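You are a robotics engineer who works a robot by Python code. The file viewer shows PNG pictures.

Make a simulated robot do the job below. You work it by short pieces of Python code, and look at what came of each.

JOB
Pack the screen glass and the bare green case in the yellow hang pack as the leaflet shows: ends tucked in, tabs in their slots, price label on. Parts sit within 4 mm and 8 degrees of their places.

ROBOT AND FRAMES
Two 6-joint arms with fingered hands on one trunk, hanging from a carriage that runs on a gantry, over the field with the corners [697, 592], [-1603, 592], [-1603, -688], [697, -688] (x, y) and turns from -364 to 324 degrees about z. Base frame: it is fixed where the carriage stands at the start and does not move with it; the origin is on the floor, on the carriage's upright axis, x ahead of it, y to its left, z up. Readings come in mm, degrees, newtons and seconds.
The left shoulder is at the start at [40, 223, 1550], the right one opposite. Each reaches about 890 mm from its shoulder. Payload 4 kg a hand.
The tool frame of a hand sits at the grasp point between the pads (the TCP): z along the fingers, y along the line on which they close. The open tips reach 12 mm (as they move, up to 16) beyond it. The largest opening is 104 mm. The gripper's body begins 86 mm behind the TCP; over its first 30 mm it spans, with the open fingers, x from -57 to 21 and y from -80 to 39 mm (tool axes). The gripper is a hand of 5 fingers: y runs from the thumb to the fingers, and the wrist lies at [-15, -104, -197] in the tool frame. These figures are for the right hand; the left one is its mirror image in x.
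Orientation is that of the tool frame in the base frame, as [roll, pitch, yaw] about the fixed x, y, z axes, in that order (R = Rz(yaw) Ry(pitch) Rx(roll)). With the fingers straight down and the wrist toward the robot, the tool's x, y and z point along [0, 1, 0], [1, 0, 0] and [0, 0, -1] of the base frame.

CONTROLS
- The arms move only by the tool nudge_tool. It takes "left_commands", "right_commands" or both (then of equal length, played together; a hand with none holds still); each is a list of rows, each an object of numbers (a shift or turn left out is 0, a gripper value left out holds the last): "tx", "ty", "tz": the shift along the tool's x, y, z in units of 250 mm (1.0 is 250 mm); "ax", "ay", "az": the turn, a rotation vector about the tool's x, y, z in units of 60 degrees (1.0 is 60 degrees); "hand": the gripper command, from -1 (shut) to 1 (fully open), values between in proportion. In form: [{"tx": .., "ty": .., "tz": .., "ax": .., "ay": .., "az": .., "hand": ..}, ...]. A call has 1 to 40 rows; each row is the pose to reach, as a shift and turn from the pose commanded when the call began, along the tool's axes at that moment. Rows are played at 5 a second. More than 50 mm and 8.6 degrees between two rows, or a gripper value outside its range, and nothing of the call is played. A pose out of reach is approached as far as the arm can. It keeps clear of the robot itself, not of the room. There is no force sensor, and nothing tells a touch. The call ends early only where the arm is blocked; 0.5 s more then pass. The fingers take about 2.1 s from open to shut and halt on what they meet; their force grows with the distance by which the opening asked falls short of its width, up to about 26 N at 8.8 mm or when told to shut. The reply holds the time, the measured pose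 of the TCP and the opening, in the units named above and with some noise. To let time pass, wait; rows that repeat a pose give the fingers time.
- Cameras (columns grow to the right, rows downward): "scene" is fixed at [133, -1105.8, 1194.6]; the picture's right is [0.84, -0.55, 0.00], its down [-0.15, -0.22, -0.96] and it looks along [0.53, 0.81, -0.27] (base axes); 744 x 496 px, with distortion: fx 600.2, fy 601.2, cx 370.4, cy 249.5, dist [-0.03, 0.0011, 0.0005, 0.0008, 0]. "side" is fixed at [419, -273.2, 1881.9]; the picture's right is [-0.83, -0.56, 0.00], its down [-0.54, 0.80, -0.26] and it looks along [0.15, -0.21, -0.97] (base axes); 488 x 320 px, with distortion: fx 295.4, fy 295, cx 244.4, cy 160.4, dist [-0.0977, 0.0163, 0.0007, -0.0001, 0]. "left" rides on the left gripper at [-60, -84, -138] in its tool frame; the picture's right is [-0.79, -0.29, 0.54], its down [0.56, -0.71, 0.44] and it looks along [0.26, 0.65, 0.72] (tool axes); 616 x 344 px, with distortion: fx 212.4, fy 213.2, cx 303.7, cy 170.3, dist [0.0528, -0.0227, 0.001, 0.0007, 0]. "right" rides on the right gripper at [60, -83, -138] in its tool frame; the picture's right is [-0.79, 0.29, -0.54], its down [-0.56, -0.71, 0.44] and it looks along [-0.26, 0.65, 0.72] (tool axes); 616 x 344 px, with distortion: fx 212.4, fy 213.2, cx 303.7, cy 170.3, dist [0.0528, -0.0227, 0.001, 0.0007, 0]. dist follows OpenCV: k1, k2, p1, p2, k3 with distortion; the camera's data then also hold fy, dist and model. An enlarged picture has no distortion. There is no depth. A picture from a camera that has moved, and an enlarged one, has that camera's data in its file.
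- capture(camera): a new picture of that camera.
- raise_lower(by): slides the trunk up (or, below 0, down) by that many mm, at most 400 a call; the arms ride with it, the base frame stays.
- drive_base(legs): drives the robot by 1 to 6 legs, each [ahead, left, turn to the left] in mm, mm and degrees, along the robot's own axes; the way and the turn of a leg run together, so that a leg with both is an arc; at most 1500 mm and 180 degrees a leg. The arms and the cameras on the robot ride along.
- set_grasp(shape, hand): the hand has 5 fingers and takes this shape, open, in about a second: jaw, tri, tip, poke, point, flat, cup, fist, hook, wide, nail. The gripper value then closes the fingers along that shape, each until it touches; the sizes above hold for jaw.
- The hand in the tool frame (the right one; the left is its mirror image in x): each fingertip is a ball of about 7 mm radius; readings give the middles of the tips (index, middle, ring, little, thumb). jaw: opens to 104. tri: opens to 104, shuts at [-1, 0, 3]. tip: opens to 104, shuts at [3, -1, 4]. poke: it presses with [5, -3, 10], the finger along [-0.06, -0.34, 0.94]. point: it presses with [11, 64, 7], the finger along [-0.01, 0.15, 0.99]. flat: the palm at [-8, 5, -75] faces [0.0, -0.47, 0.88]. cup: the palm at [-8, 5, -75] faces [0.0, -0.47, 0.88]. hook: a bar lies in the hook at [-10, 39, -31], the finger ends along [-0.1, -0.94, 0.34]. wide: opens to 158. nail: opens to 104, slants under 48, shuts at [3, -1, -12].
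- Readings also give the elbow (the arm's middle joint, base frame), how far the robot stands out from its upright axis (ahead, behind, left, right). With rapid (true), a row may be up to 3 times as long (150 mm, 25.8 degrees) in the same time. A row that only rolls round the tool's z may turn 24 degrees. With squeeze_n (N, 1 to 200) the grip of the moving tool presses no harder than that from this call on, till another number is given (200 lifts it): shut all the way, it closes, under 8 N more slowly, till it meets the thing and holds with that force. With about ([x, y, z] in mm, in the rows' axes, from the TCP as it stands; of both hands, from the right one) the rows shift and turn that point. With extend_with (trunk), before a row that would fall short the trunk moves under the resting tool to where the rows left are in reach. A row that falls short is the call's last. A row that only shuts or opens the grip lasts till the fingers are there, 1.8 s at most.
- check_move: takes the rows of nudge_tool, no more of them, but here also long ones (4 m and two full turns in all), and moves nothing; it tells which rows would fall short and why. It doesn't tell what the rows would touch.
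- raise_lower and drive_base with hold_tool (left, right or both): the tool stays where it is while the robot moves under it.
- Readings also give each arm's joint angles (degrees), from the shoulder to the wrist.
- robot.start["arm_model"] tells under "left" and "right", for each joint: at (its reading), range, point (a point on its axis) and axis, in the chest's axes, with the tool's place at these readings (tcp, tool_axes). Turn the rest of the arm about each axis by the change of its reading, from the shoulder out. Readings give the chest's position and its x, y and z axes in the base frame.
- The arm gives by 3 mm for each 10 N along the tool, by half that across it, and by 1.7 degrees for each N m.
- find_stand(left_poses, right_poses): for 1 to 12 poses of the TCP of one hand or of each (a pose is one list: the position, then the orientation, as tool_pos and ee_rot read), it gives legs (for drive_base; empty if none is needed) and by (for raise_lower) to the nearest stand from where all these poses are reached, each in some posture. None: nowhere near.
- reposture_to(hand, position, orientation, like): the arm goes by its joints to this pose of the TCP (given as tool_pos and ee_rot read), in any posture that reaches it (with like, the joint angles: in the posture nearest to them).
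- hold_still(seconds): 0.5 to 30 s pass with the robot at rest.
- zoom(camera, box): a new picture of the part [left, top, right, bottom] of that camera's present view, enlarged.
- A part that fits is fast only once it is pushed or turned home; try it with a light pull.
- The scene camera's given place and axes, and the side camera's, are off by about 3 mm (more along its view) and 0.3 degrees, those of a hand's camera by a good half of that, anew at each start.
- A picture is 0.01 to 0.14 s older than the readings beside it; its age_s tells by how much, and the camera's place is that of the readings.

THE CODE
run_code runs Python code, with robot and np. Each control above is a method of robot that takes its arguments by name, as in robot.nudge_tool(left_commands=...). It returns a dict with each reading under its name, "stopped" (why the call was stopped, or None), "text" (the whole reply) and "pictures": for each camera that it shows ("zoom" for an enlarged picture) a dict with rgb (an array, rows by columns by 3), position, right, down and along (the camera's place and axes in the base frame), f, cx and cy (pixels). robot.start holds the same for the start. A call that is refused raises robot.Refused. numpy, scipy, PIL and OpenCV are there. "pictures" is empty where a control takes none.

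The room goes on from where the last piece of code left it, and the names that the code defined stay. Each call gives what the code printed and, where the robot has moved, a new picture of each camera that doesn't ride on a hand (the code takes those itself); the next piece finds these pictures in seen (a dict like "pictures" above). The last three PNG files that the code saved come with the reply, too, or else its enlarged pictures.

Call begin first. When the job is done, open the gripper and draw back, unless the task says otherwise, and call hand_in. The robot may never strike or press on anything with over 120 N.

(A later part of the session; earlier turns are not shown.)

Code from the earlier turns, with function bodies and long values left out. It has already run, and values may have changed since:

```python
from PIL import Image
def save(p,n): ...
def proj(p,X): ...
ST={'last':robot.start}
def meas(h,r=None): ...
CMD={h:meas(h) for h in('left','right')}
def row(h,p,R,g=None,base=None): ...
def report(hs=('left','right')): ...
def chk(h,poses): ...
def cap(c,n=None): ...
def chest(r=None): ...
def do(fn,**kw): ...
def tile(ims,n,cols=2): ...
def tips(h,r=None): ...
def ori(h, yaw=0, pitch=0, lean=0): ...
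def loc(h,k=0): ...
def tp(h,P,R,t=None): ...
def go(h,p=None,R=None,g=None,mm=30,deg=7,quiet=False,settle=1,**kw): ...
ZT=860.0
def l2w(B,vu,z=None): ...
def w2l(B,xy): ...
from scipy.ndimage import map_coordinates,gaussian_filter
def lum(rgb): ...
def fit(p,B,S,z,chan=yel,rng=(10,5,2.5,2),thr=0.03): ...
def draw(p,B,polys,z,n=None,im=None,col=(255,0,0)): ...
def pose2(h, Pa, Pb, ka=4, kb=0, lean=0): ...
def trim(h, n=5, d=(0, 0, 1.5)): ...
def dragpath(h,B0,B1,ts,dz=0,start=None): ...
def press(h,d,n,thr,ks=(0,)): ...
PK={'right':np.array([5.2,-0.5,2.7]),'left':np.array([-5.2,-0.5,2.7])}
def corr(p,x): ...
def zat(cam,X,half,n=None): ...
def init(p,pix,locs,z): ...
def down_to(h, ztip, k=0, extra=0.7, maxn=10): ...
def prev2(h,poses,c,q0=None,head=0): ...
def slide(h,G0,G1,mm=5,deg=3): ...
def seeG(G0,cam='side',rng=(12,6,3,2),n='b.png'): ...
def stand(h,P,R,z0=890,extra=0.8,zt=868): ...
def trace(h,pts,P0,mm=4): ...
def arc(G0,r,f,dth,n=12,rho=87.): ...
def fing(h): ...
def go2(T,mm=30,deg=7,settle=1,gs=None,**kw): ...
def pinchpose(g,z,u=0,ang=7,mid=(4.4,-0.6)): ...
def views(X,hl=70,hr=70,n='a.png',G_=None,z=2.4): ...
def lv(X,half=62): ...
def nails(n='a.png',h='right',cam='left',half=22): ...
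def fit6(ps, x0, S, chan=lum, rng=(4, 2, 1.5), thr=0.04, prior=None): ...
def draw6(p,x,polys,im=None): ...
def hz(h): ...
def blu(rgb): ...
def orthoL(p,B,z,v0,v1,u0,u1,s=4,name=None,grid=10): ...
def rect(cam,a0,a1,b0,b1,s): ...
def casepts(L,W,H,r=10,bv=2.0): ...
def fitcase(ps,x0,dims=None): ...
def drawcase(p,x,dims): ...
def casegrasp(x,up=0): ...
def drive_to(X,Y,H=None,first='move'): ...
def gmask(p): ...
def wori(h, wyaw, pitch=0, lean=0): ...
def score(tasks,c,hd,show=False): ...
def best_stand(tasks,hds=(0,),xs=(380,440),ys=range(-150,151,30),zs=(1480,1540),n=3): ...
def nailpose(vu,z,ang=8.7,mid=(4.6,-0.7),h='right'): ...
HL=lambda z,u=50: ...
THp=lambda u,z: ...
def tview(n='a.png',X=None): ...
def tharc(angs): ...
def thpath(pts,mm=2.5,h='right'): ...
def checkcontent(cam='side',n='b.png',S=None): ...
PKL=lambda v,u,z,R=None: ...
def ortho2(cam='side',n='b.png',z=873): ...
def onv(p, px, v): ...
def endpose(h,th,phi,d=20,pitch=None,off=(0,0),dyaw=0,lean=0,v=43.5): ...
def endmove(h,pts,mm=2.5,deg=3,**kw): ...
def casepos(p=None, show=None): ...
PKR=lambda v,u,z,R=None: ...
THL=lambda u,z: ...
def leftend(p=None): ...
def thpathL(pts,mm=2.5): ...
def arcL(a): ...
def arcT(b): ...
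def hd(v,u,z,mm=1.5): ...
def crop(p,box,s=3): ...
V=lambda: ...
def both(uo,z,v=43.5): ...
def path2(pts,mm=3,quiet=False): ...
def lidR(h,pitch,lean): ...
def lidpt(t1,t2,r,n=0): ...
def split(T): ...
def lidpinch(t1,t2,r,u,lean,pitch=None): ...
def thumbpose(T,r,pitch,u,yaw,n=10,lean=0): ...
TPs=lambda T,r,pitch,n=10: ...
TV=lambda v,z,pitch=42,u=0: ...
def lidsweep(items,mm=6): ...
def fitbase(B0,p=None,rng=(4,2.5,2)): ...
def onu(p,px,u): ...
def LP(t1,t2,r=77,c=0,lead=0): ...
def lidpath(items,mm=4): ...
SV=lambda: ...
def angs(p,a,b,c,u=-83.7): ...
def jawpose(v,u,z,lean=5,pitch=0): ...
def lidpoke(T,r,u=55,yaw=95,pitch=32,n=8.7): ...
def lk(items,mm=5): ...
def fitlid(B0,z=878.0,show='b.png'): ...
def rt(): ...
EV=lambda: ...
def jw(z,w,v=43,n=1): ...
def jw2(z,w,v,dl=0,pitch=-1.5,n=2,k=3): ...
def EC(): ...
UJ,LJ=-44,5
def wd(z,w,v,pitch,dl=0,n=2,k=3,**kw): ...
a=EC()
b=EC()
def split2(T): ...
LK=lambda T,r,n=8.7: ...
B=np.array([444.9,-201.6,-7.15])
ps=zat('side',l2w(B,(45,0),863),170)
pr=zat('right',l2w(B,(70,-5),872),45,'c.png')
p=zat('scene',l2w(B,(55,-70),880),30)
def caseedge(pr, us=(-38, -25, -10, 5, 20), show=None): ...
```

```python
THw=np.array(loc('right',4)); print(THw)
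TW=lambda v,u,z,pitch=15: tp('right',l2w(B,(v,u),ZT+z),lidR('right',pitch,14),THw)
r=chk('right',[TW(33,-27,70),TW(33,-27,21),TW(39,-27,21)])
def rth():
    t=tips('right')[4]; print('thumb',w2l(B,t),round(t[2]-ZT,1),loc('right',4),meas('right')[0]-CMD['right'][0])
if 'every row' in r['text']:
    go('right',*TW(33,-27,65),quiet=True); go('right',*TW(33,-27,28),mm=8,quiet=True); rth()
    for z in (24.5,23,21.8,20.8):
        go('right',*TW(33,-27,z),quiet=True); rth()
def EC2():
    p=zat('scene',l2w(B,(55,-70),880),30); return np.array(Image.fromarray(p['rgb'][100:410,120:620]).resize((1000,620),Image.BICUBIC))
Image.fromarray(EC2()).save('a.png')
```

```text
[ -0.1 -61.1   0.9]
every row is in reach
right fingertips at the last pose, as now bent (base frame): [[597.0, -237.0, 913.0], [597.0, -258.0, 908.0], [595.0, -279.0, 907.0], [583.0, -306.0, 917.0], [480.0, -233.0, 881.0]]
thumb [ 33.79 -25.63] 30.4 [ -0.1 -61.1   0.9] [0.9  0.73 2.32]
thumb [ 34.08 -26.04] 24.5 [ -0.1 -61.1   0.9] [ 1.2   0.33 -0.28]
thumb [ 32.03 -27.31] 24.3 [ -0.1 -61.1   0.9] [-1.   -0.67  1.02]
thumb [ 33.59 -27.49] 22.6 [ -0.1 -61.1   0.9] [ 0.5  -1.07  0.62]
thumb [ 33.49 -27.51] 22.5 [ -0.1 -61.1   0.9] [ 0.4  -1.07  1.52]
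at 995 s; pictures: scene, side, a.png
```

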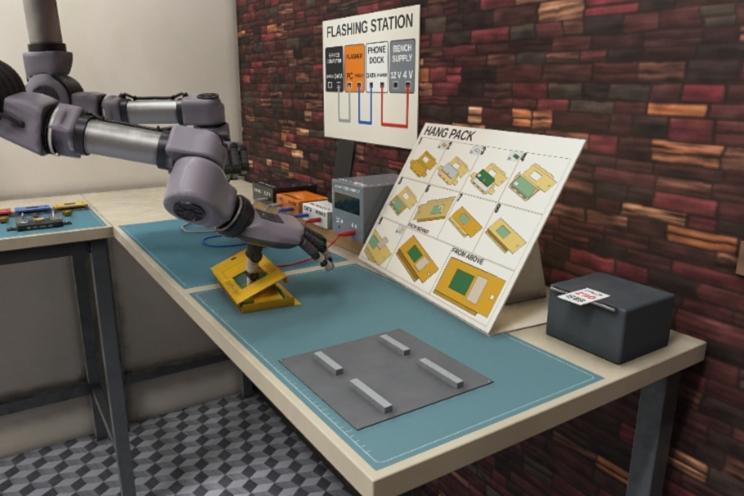

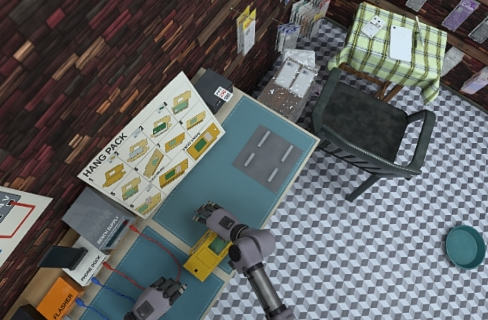

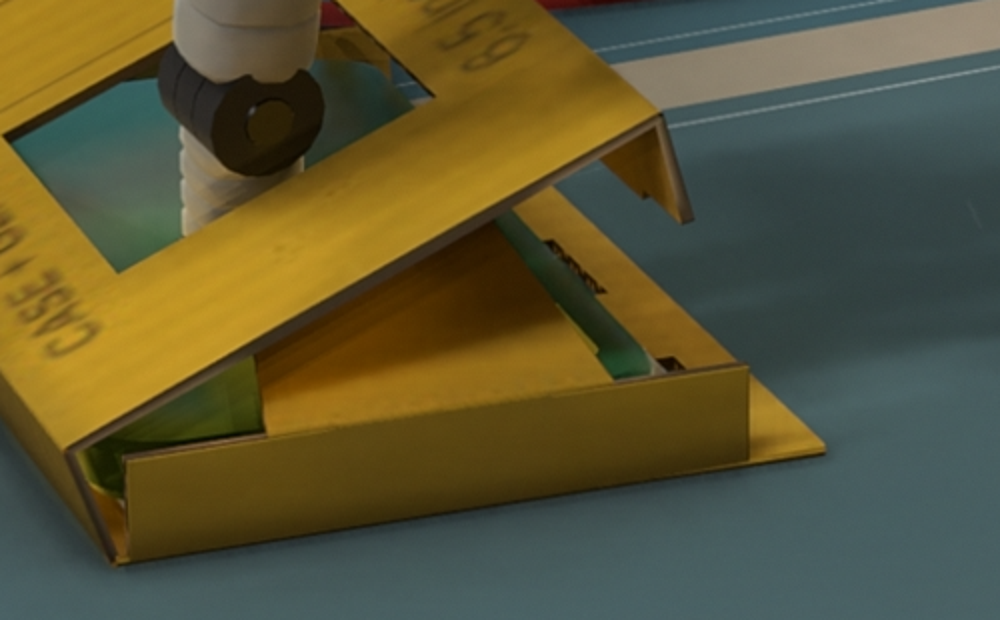

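```python
a=EC2()
go('right',*TW(36.5,-27,20.8),mm=1.2,quiet=True); rth()
b=EC2(); tile([a[150:500,450:900],b[150:500,450:900],a[300:600,20:470],b[300:600,20:470]],'a.png',2)
```

```text
thumb [ 35.32 -27.48] 22.3 [ -0.1 -61.1   0.9] [-1.27 -0.93  1.32]
at 996 s; pictures: scene, side, a.png
```

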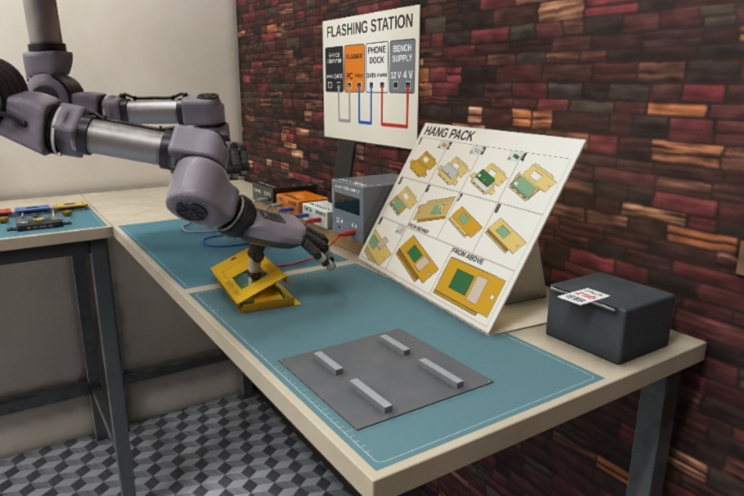

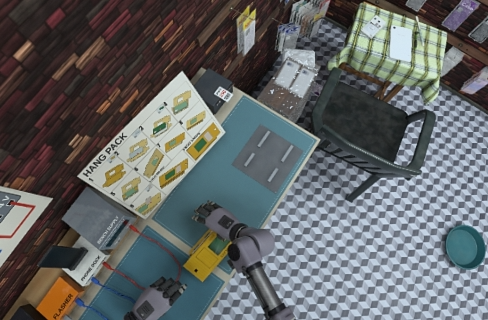

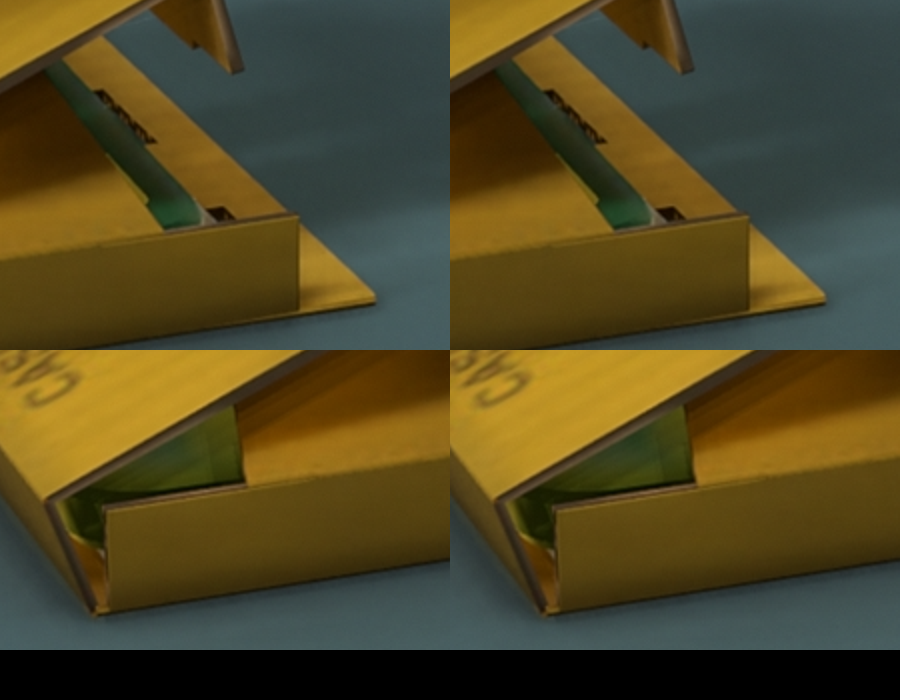

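```python
ims=[]
go('right',*TW(36.5,-27,19.6),quiet=True); rth()
for v in (38.5,40.5):
    go('right',*TW(v,-27,19.6),mm=1.2,quiet=True); rth(); b=EC2(); ims+=[b[60:410,150:900]]
tile(ims,'a.png',1)
```

```text
thumb [ 34.96 -26.77] 21.2 [  0.7 -61.9   1.3] [-0.87 -1.13  1.62]
thumb [ 36.73 -27.89] 21.2 [ -0.4 -62.4  -0.4] [-0.15 -0.78  0.22]
thumb [ 41.47 -26.23] 20.7 [ -0.1 -60.6   0.7] [0.66 0.17 0.42]
at 999 s; pictures: scene, side, a.png
```

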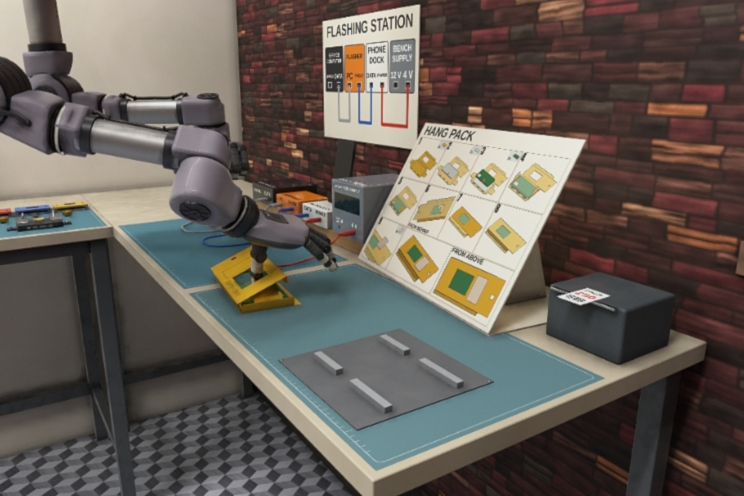

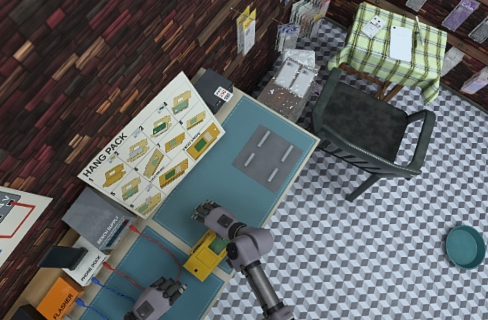

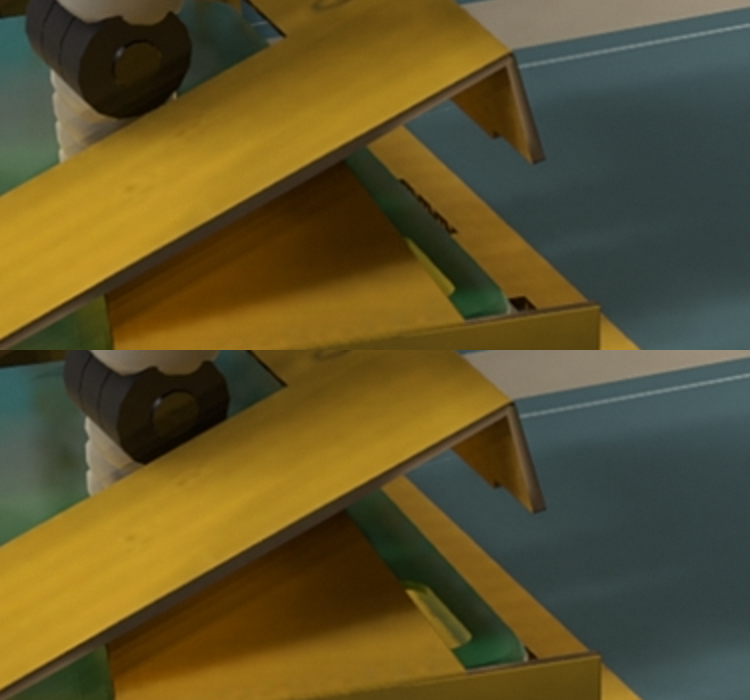

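```python
go('right',*TW(40.3,-27,26),mm=2,quiet=True); go('right',*TW(37,-27,70),mm=10,quiet=True)
go('right',*jawpose(15,-70,105,6,30),quiet=True)
pr=zat('right',l2w(B,(70,-5),872),45,'c.png'); ce=caseedge(pr)
ps=zat('side',l2w(B,(45,0),863),170); orthoL(ps,B,862,60,105,-100,100,s=5,name='b.png')
Image.fromarray(EC2()).save('a.png')
```

```text
[(-38, np.float64(83.9), np.float64(97.8), np.float64(81.3)), (-25, np.float64(84.2), np.float64(97.8), np.float64(81.6)), (-10, np.float64(84.4), np.float64(97.9), np.float64(81.7)), (5, np.float64(84.3), np.float64(98.0), np.float64(81.5)), (20, np.float64(84.8), np.float64(98.6), np.float64(81.4))]
at 1003 s; pictures: scene, side, c.png, b.png, a.png
```

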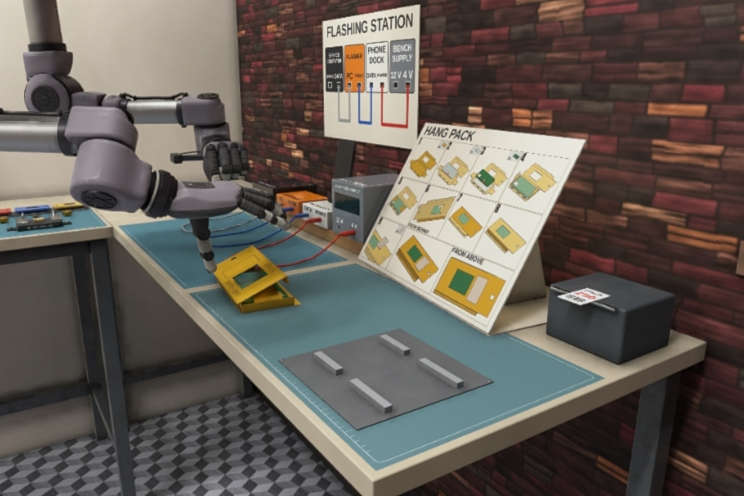

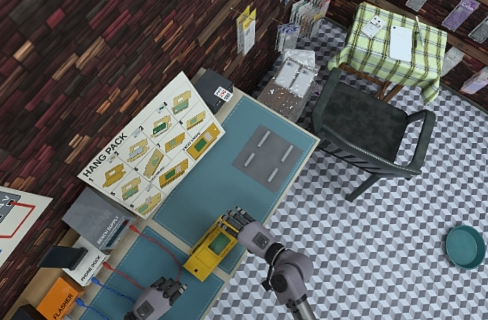

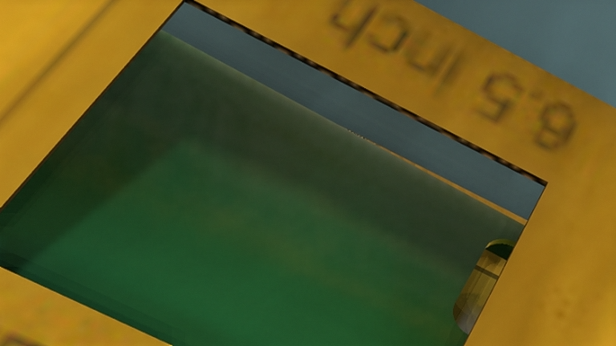

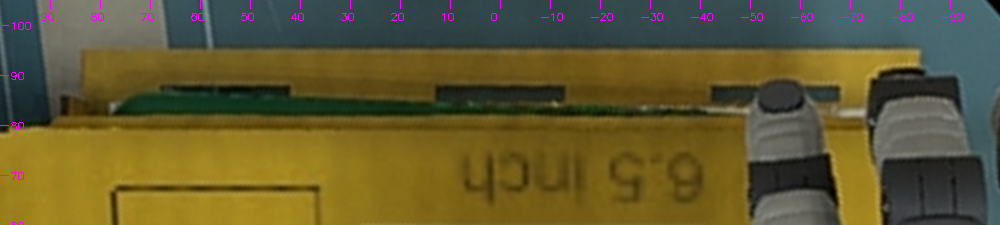

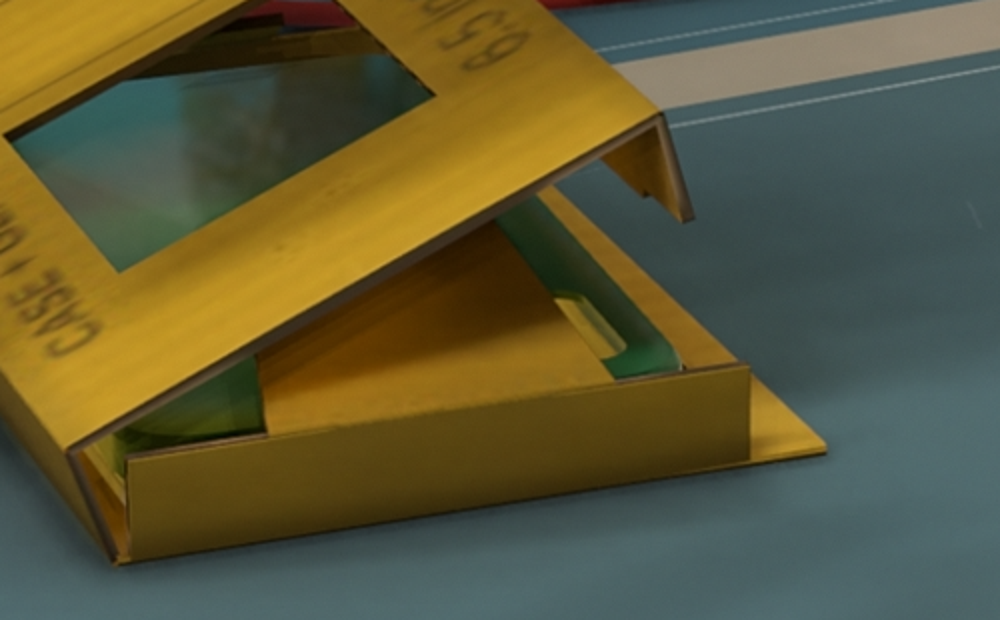

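```python
RL2=ori('left',100,28,14)
PL2=lambda v,u,z: tp('left',l2w(B,(v,u),ZT+z),RL2,PK['left'])
r=chk('left',[PL2(108,60,80),PL2(106,60,11),PL2(88,60,11)])
def lt():
    t=tips('left')[0]; print('left',w2l(B,t),round(t[2]-ZT,1),loc('left',0),meas('left')[0]-CMD['left'][0])
if 'every row' in r['text']:
    go('right',*jawpose(0,-110,125,10,30),quiet=True)
    go('left',*PL2(110,66,90),quiet=True); go('left',*PL2(106,60,25),mm=15,quiet=True); trim('left',4)
    go('left',*PL2(103,60,11.5),mm=5,quiet=True); lt()
    go('left',*PL2(91,60,11.5),mm=2,quiet=True); lt()
    go('left',*PL2(104,60,13),mm=4,quiet=True); go('left',*PL2(120,130,45),quiet=True)
    ps=zat('side',l2w(B,(45,0),863),170); orthoL(ps,B,862,60,105,-100,100,s=5,name='b.png')
    Image.fromarray(EC2()).save('a.png')
```

```text
left hand would fall short: row 2, 3 (row 2: the arm is stretched; short by 32.0 mm and 0.0 degrees; the last pose is in reach with the trunk moved by -100.0 mm; with extend_with the robot looks for a place from which the rows are in reach)
left fingertips at the last pose, as now bent (base frame): [[540.0, -153.0, 872.0], [568.0, -131.0, 910.0], [586.0, -128.0, 911.0], [603.0, -125.0, 911.0], [551.0, -132.0, 909.0]]
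at 1003 s; pictures: scene, side
```

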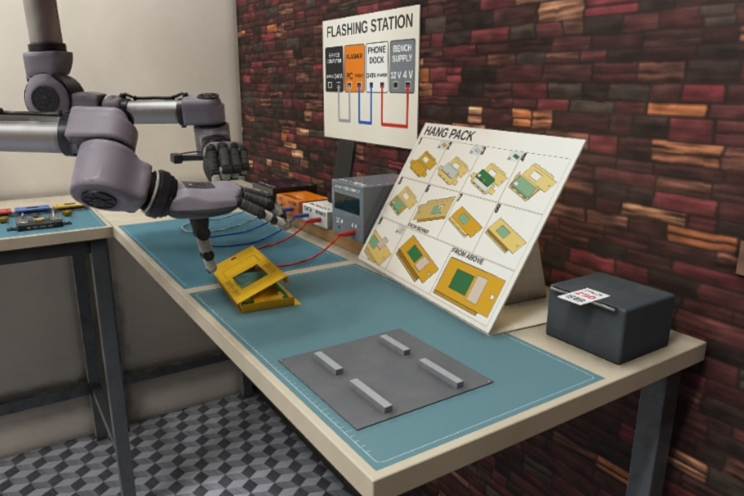

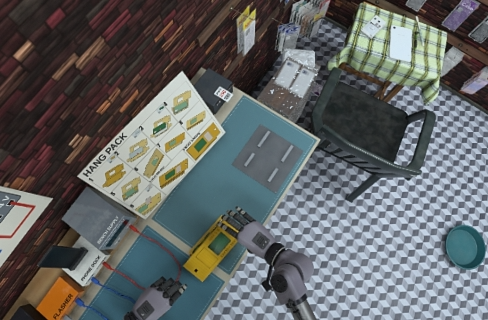

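```python
go('right',*jawpose(0,-110,175,10,30),quiet=True)
do('raise_lower',by=-45)
RL2=ori('left',88,28,11)
r=chk('left',[PL2(110,66,90),PL2(106,60,11),PL2(88,60,11),PL2(115,130,45)])
if 'every row' in r['text']:
    go('left',*PL2(110,66,90),quiet=True); go('left',*PL2(106,60,25),mm=15,quiet=True); trim('left',4)
    go('left',*PL2(103,60,11.5),mm=5,quiet=True); lt()
    go('left',*PL2(91,60,11.5),mm=2,quiet=True); lt()
    go('left',*PL2(104,60,13),mm=4,quiet=True); go('left',*PL2(115,130,45),quiet=True)
    ps=zat('side',l2w(B,(45,0),863),170); orthoL(ps,B,862,60,105,-100,100,s=5,name='b.png')
    Image.fromarray(EC2()).save('a.png')
```

```text
base [123.3, 100.0, -29.8] chest [122.2, 99.0, 1473.9]
every row is in reach
left fingertips at the last pose, as now bent (base frame): [[575.0, -87.0, 904.0], [597.0, -60.0, 943.0], [614.0, -53.0, 946.0], [630.0, -47.0, 947.0], [581.0, -64.0, 942.0]]
trim left [-0.44 -0.16 -0.48] sd [0.47 0.16 0.38] [ 0.1  -0.1  -0.32]
left [102.46  60.25] 11.2 [-5.4 -0.9  3.5] [-0.14  0.37  0.52]
left [91.56 59.58] 11.1 [-5.4 -0.9  3.5] [ 0.87 -0.43  0.42]
at 1015 s; pictures: scene, side, b.png, a.png
```

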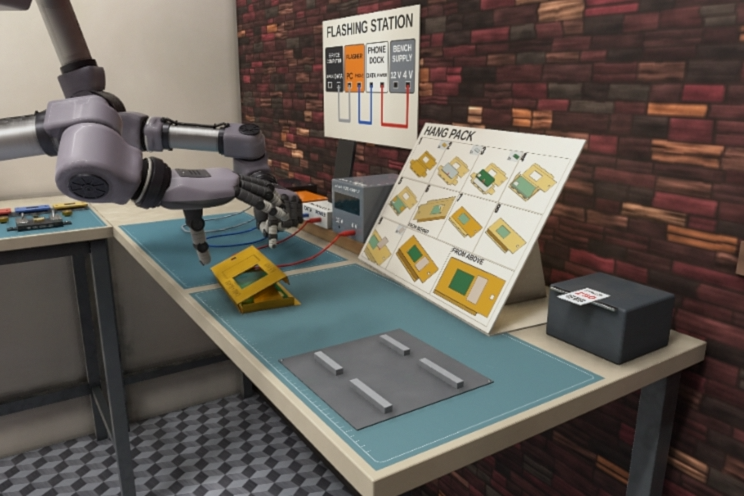

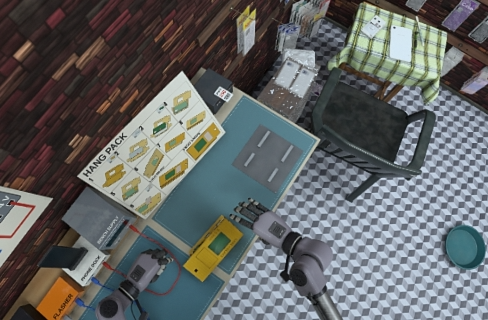

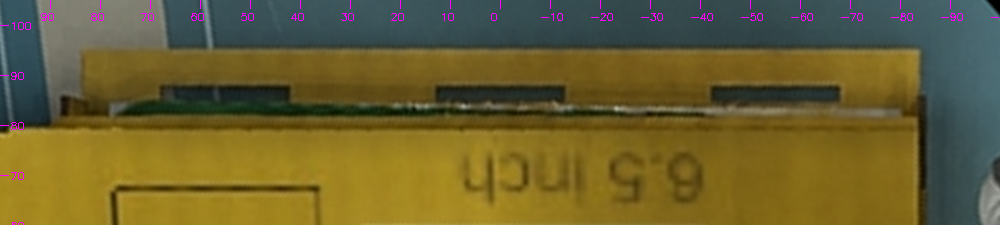

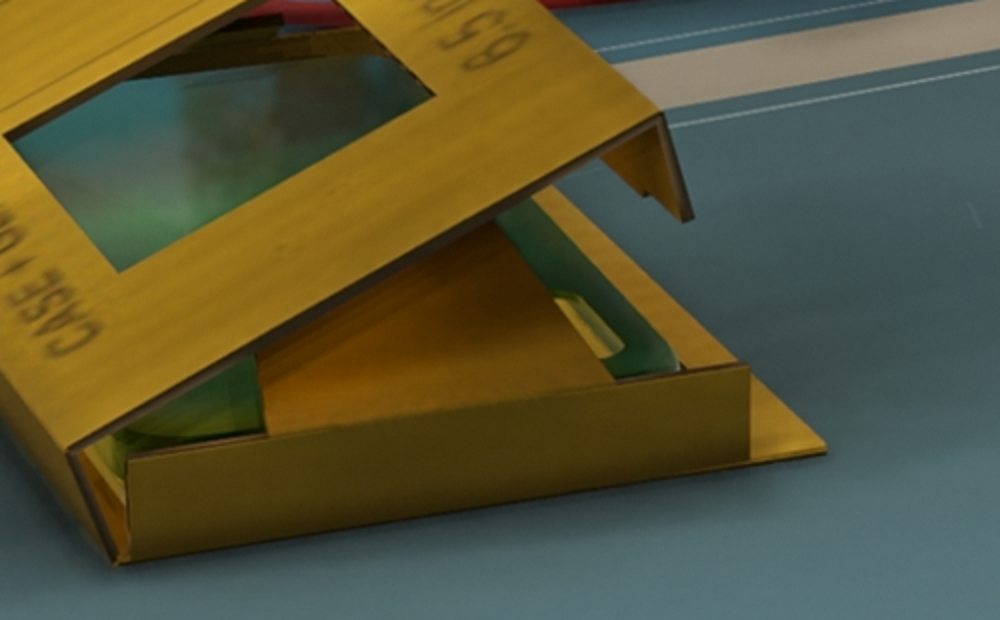

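```python
import inspect
print(chest())
report()
```

```text
(array([ 122.2,   99. , 1473.8]), array([[ 0.86,  0.5 ,  0.  ],
       [-0.5 ,  0.86, -0.  ],
       [ 0.  ,  0.  ,  1.  ]]))
left pos [581.9 -83.9 906.3] rpy [151.8  11.    2.1] err [ 1.14  2.   -0.28] [-0.2  -0.01  0.14] w 0.3 q [  9.  -0.   0.  76.  65. -63. -71.]
right pos [ 430.5 -310.7  992.3] rpy [149.6  -8.8  87.3] err [0.4 0.  0. ] [0. 0. 0.] w 105.8 q [-12.  10.   0. 109.  52. -40. -36.]
at 1015 s; pictures: none, as the robot has not moved
```

```python
p=zat('side',l2w(B,(45,0),863),170)
a=orthoL(p,B,862,-20,125,-125,125,s=4,name='a.png')
q=SV(); save(q['rgb'],'b.png') if False else Image.fromarray(q['rgb']).save('b.png')
Image.fromarray(EC2()).save('c.png')
```

```text
at 1015 s; pictures: a.png, b.png, c.png
```

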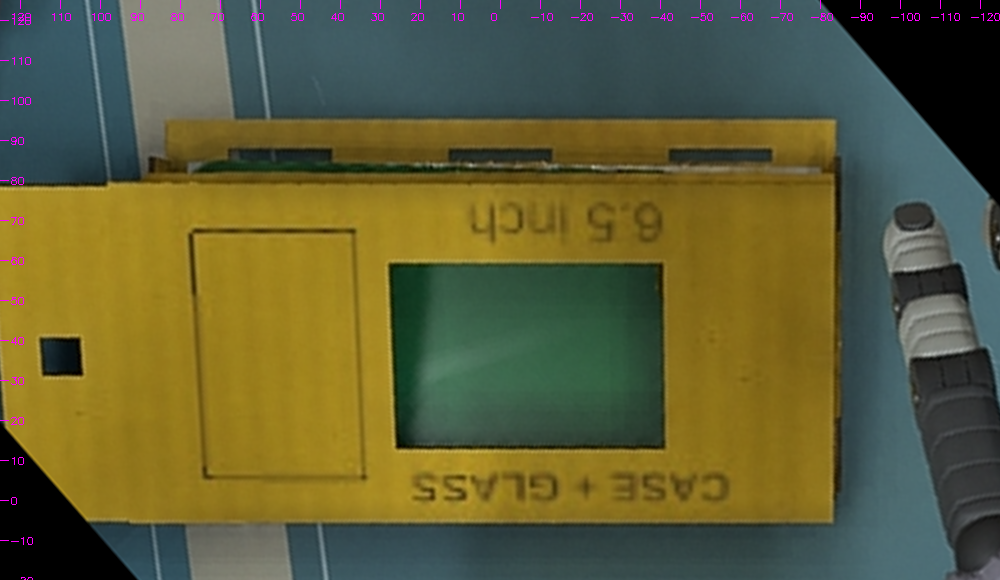

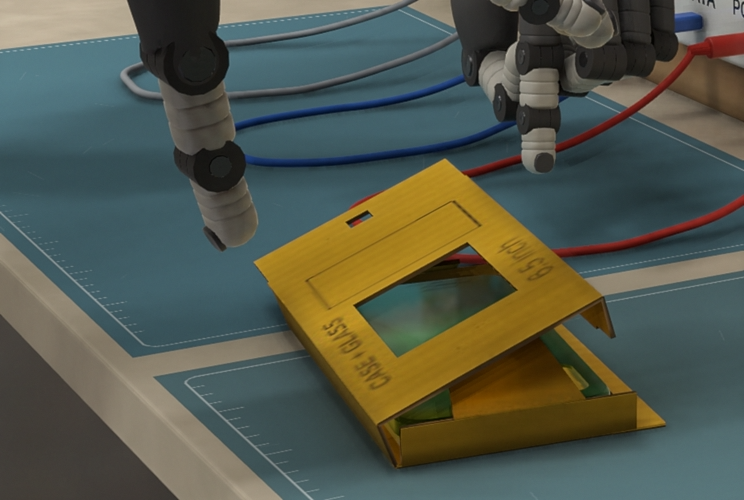

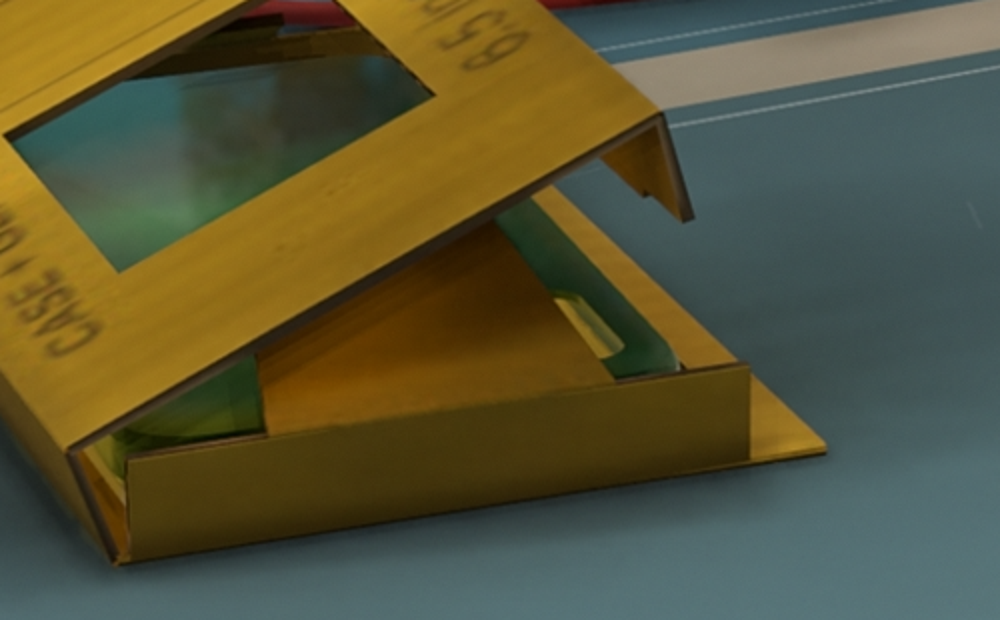

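```python
go('left',*PL2(106,60,25),quiet=True); go('left',*PL2(103,60,11.5),quiet=True); lt()
go('left',*PL2(93,60,11.5),mm=4,quiet=True); lt()
go('left',*PL2(88.5,60,11.5),mm=1.5,quiet=True); lt()
go('left',*PL2(104,60,13),mm=6,quiet=True); go('left',*PL2(115,130,45),quiet=True); lt()
p=zat('side',l2w(B,(45,0),863),170)
a=orthoL(p,B,862,60,105,-100,100,s=5,name='a.png')
Image.fromarray(EC2()).save('c.png')
```

```text
left [103.45  59.57] 11.3 [-5.4 -0.9  3.5] [ 0.76 -0.43  0.62]
left [94.08 59.59] 10.7 [-5.4 -0.9  3.5] [ 1.38 -0.48  0.02]
left [88.34 59.58] 10.9 [-5.4 -0.9  3.5] [ 0.15 -0.34  0.22]
left [114.65 127.79] 44.4 [-5.4 -0.9  3.5] [-0.26 -2.1   0.22]
at 1021 s; pictures: scene, side, a.png, c.png
```

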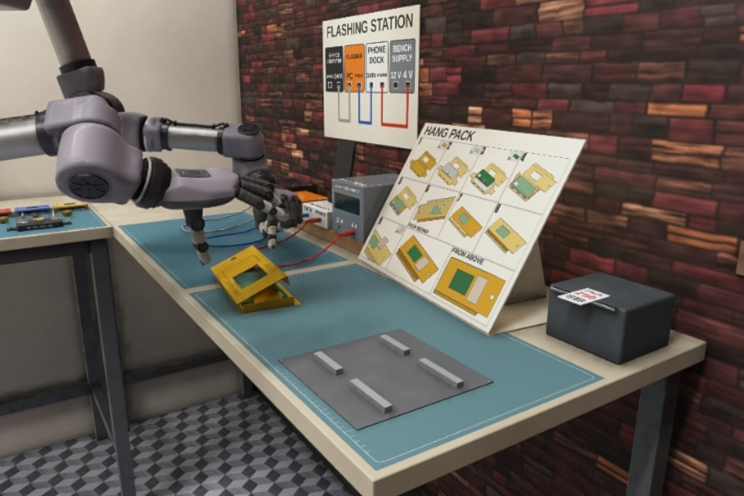

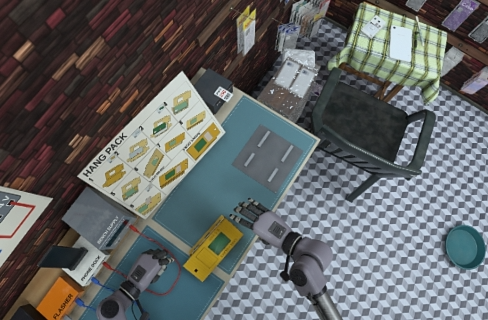

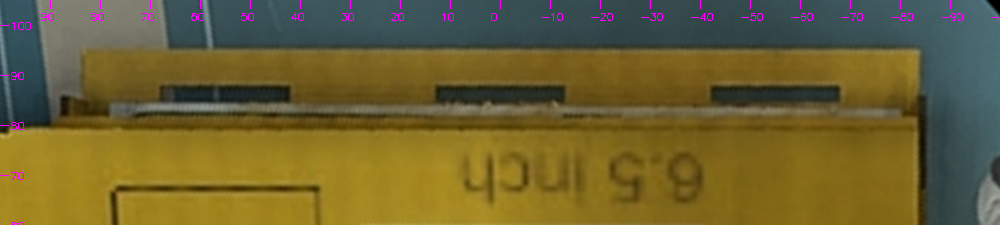

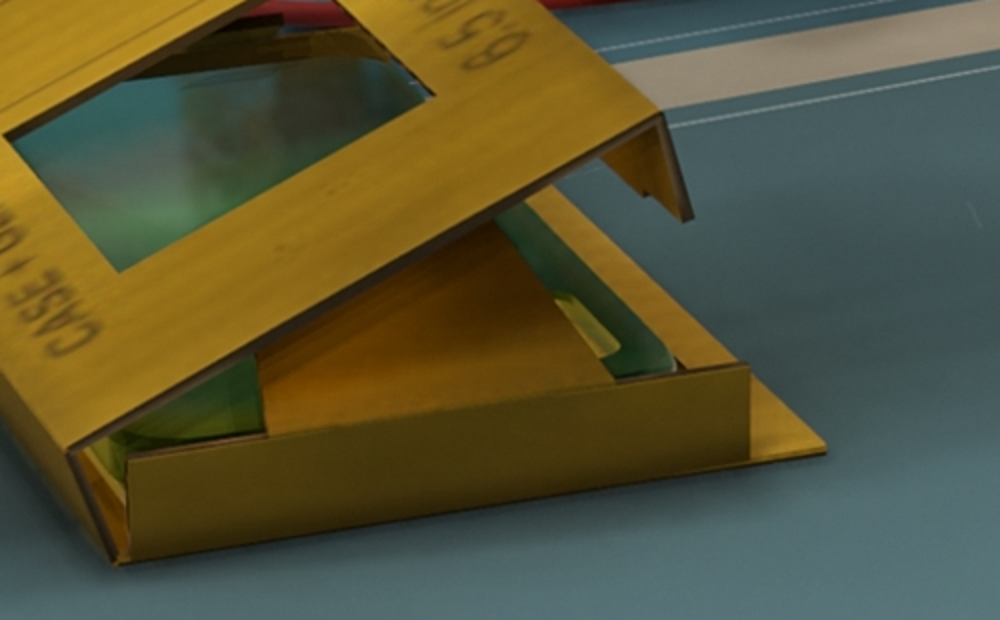

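```python
print(UJ,LJ)
print(np.array(ST['last']['right_fingertips']))
r=chk('right',[jawpose(30,-70,90,5,10),jawpose(42,UJ,70,LJ,-4),jawpose(42,UJ,14,LJ,-4),jawpose(46,UJ,12,LJ,-4)])
for T,rr in [(162,72),(170,72),(180,72),(180,80)]:
    print(LK(T,rr)[0])
```

```text
-44 5
[[ 10.6  59.5   2.5]
 [-10.1  60.9   2.9]
 [-31.6  61.5  -1.3]
 [-55.7  56.3 -18.9]
 [ -0.1 -60.4   0.4]]
right hand would fall short: row 2, 3, 4 (row 2: the arm would meet the robot's body; short by 21.0 mm and 8.0 degrees; another posture of the arm reaches the last pose; with extend_with the robot looks for a place from which the rows are in reach)
right fingertips at the last pose, as now bent (base frame): [[545.0, -247.0, 865.0], [544.0, -268.0, 863.0], [542.0, -289.0, 865.0], [535.0, -314.0, 881.0], [425.0, -244.0, 875.0]]
[ 519.12 -141.85  909.13]
[ 523.65 -142.42  899.96]
[ 527.44 -142.9   887.84]
[ 535.37 -143.89  887.84]
at 1021 s; pictures: scene, side
```

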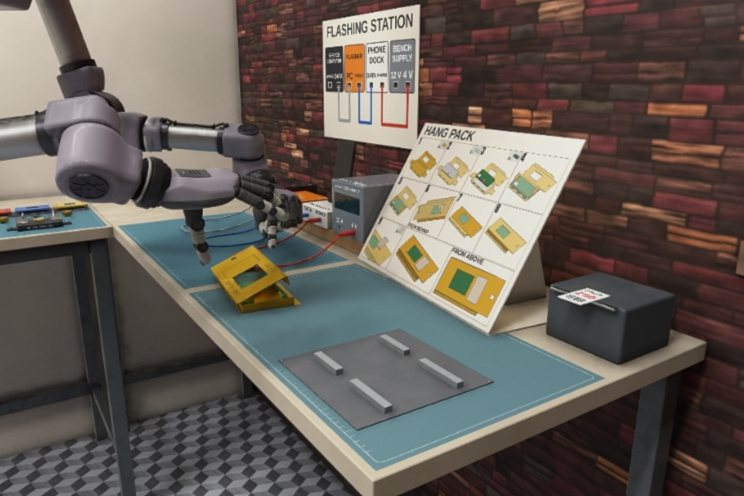

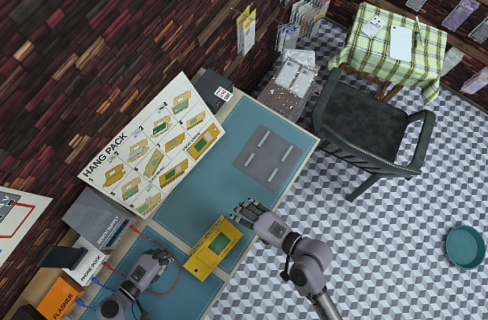

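```python
do('raise_lower',by=45)
r=chk('right',[jawpose(30,-70,120,5,10),jawpose(42,UJ,70,LJ,-4),jawpose(42,UJ,14,LJ,-4),jawpose(46,UJ,12,LJ,-4)])
r=chk('right',[jawpose(30,-70,120,5,10),jawpose(42,UJ,70,LJ,2),jawpose(42,UJ,14,LJ,-2),jawpose(46,UJ,12,LJ,-4)])
r=chk('left',[LK(150,72,20),LK(162,72),LK(180,76)])
```

```text
base [123.3, 100.0, -29.8] chest [123.1, 100.4, 1517.1]
right hand would fall short: row 2, 3 (row 2: the arm would meet the robot's body; short by 23.0 mm and 5.0 degrees; another posture of the arm reaches the last pose; with extend_with the robot looks for a place from which the rows are in reach)
right fingertips at the last pose, as now bent (base frame): [[544.0, -247.0, 866.0], [543.0, -268.0, 864.0], [540.0, -289.0, 866.0], [534.0, -314.0, 883.0], [423.0, -244.0, 876.0]]
right hand would fall short: row 2, 3 (row 2: the arm would meet the robot's body; short by 13.0 mm and 2.0 degrees; another posture of the arm reaches the last pose; with extend_with the robot looks for a place from which the rows are in reach)
right fingertips at the last pose, as now bent (base frame): [[544.0, -247.0, 866.0], [543.0, -268.0, 864.0], [540.0, -289.0, 866.0], [534.0, -314.0, 883.0], [423.0, -244.0, 876.0]]
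every row is in reach
left fingertips at the last pose, as now bent (base frame): [[527.0, -143.0, 886.0], [548.0, -118.0, 927.0], [565.0, -115.0, 933.0], [582.0, -113.0, 936.0], [531.0, -118.0, 923.0]]
at 1022 s; pictures: scene, side
```

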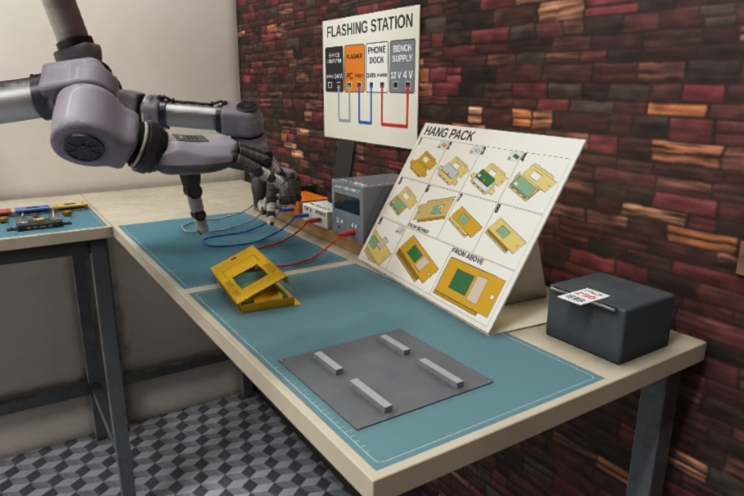

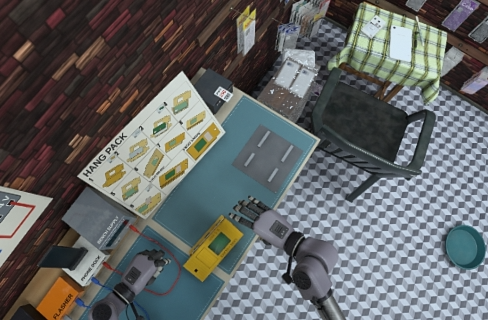

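```python
def ck(h,poses):
    r=robot.check_move(**{h+'_commands':[row(h,p,R) for p,R in poses]}); return r['text'].split('\n')[0][:150]
for lean in (0,5,10):
  for uj in (-44,-35):
    for pit in (-4,0):
        print(lean,uj,pit,ck('right',[jawpose(30,-70,120,lean,25),jawpose(42,uj,70,lean,15),jawpose(42,uj,30,lean,6),jawpose(42,uj,13,lean,pit),jawpose(46,uj,12,lean,pit)]))
```

```text
0 -44 -4 right hand would fall short: row 2, 3, 4, 5 (row 2: the arm would meet the robot's body; short by 9.0 mm and 1.0 degrees; another posture of the arm r
0 -44 0 right hand would fall short: row 2, 3, 4, 5 (row 2: the arm would meet the robot's body; short by 9.0 mm and 1.0 degrees; another posture of the arm r
0 -35 -4 right hand would fall short: row 2, 3, 4, 5 (row 2: the arm would meet the robot's body; short by 21.0 mm and 3.0 degrees; another posture of the arm 
0 -35 0 right hand would fall short: row 2, 3, 4, 5 (row 2: the arm would meet the robot's body; short by 21.0 mm and 3.0 degrees; another posture of the arm 
5 -44 -4 every row is in reach
5 -44 0 every row is in reach
5 -35 -4 right hand would fall short: row 4, 5 (row 4: the arm would meet the robot's body; short by 14.0 mm and 8.0 degrees; another posture of the arm reache
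5 -35 0 right hand would fall short: row 4, 5 (row 4: the arm would meet the robot's body; short by 11.0 mm and 4.0 degrees; another posture of the arm reache
10 -44 -4 every row is in reach
10 -44 0 every row is in reach
10 -35 -4 every row is in reach
10 -35 0 every row is in reach
at 1022 s; pictures: scene, side
```

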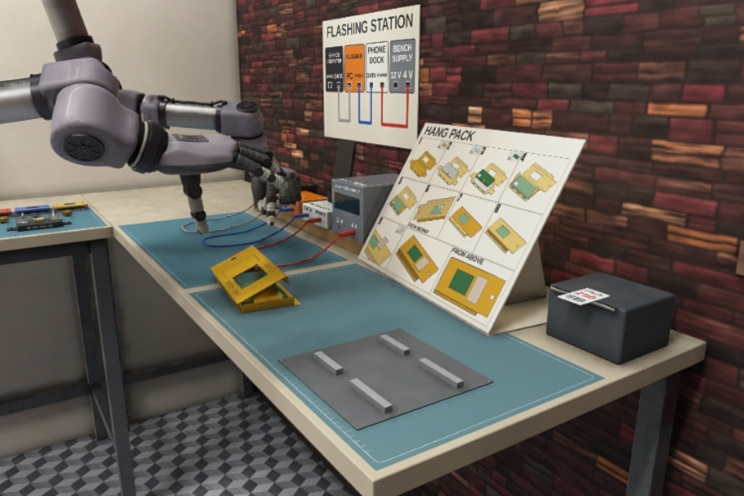

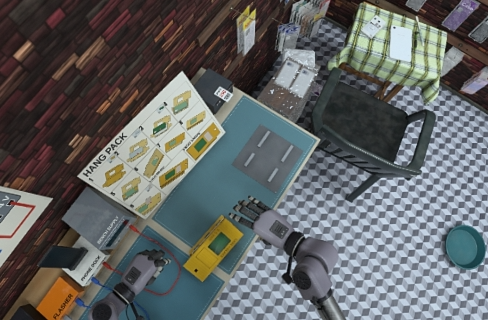

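```python
go('right',*jawpose(30,-70,120,LJ,25),g=116/79-1,quiet=True)
go('right',*jawpose(42,UJ,70,LJ,15),quiet=True); rt()
go('right',*jawpose(42,UJ,30,LJ,6),quiet=True,mm=12); rt()
go('right',*jawpose(42,UJ,17,LJ,-3),quiet=True,mm=6,deg=3); rt()
report()
Image.fromarray(EC2()).save('c.png'); Image.fromarray(SV()['rgb']).save('b.png')
```

```text
v,u [[98.2, -33.6], [104.0, -54.9], [103.5, -77.4], [94.0, -102.7], [-23.6, -46.0]] z [ 86.   87.1  88.8 104.6  56.3] w 111.2 err [-2.   -0.91  2.1 ]
v,u [[99.2, -31.7], [105.1, -53.0], [104.9, -75.4], [98.0, -100.6], [-25.8, -44.2]] z [35.2 35.4 37.2 54.5 24.8] w 111.2 err [-2.2   0.99  0.5 ]
v,u [[100.2, -33.1], [106.0, -54.4], [106.0, -76.8], [101.9, -102.1], [-24.9, -45.3]] z [12.9 12.2 14.1 32.2 22.2] w 111.2 err [-1.4  -0.41  0.6 ]
left pos [578.6 -87.7 949.8] rpy [151.8  11.    2.1] err [-0.2  0.   0.2] [0. 0. 0.] w 0.3 q [  9.  -0.   0.  77.  65. -63. -71.]
right pos [ 479.7 -250.9  877.6] rpy [-176.9   -4.9   82.9] err [-1.4  -0.41  0.6 ] [-0.08  0.1   0.32] w 111.2 q [  8. -11.   0.  71.   8. -50. -27.]
at 1027 s; pictures: scene, side, c.png, b.png
```

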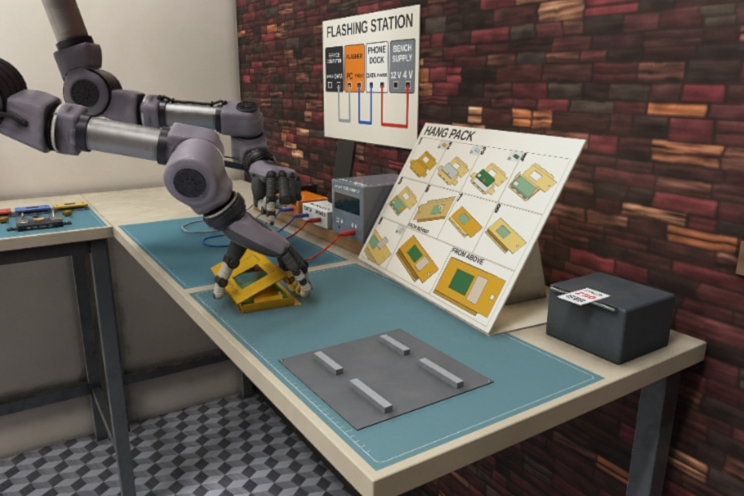

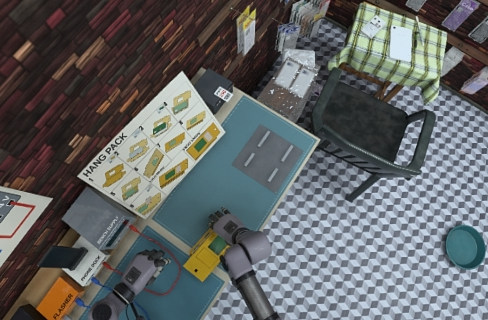

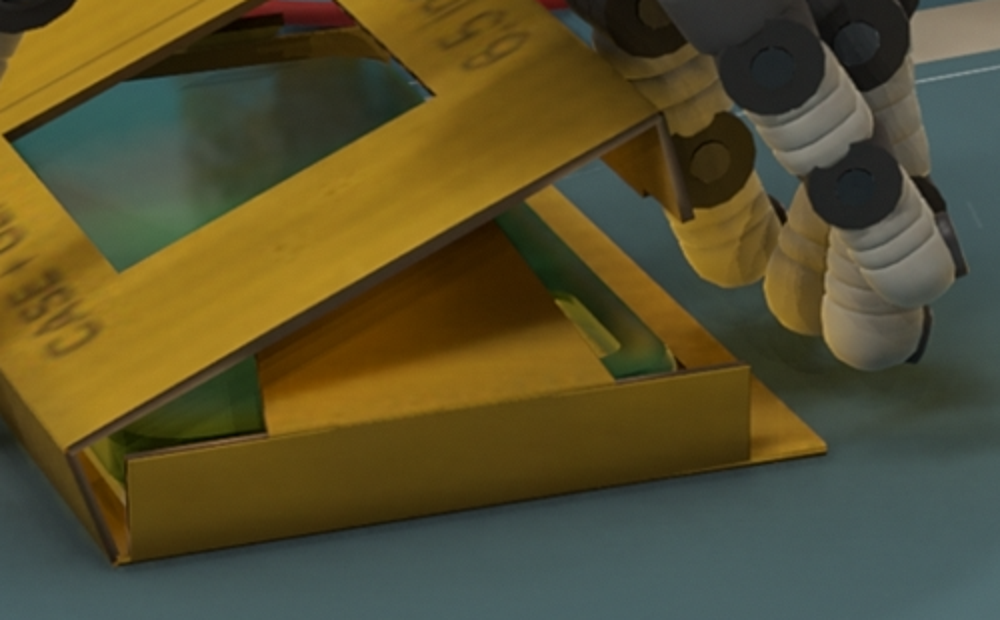

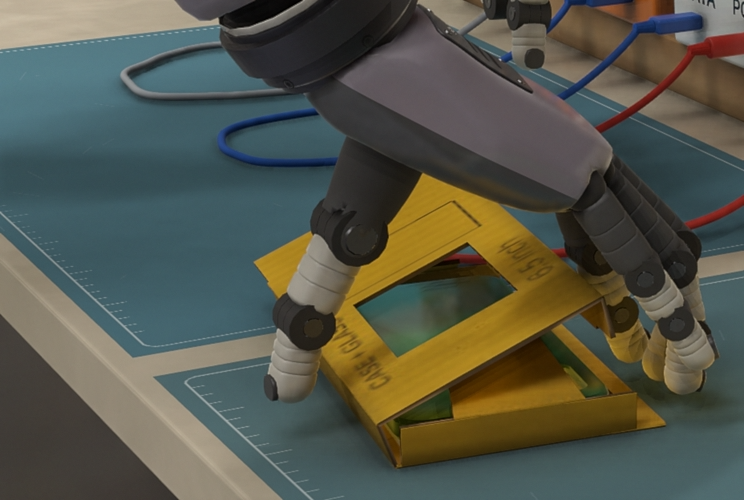

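```python
print(np.array(ST['last']['right_fingertips']))
p=cap('right'); Image.fromarray(p['rgb']).save('a.png')
p=cap('left'); Image.fromarray(p['rgb']).save('b.png')
```

```text
[[ 11.   59.8   2.4]
 [-10.3  65.5   1. ]
 [-32.5  65.3  -2.8]
 [-56.1  60.  -22.7]
 [ -0.3 -65.7  -1.1]]
at 1027 s; pictures: a.png, b.png
```

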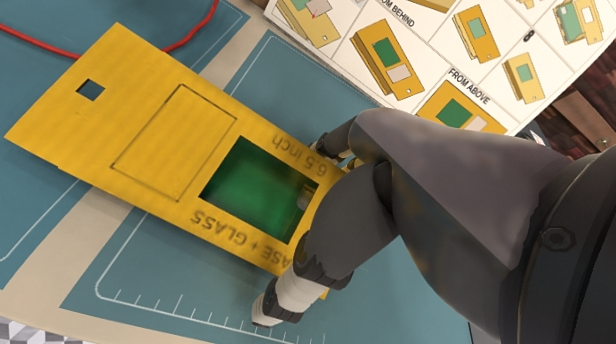

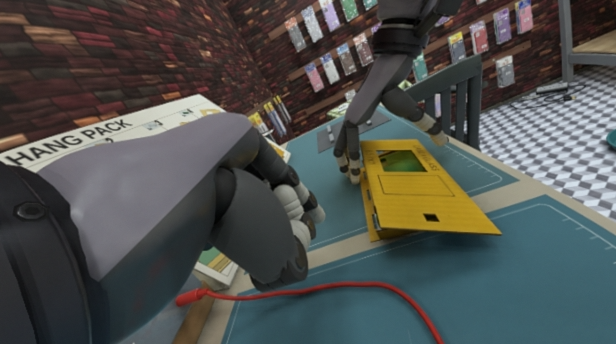

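```python
go('left',*LK(150,72,35),quiet=True); lt()
wd(17,104,43,-3); print(np.array(ST['last']['right_fingertips']))
wd(12.5,104,42,-3)
Image.fromarray(EC2()).save('c.png')
p=cap('left'); Image.fromarray(p['rgb']).save('b.png')
```

```text
left [38.84 68.38] 84.0 [-5.4 -0.9  3.5] [0.5  0.4  3.08]
17 104 v,u [[99.5, -33.0], [100.9, -54.1], [100.6, -75.5], [96.6, -100.6], [-18.5, -45.7]] z [14.1 10.2 12.8 28.4 19.3] w 104.1 err [-1.29 -0.79  1.6 ]
   left [38.94 68.37] 83.9 [0.6  0.4  2.98]
[[ 11.5  57.9   2.5]
 [ -9.9  59.4   4.5]
 [-31.   58.8   0. ]
 [-54.6  53.9 -17.5]
 [ -0.6 -60.3   2.4]]
12.5 104 v,u [[100.5, -33.3], [101.2, -54.3], [101.5, -75.9], [97.4, -100.8], [-17.6, -45.9]] z [11.3  8.2 10.3 26.  15.4] w 103.5 err [ 0.6  -1.31  2.8 ]
   left [38.95 68.28] 83.9 [0.6  0.3  2.98]
at 1031 s; pictures: scene, side, c.png, b.png
```

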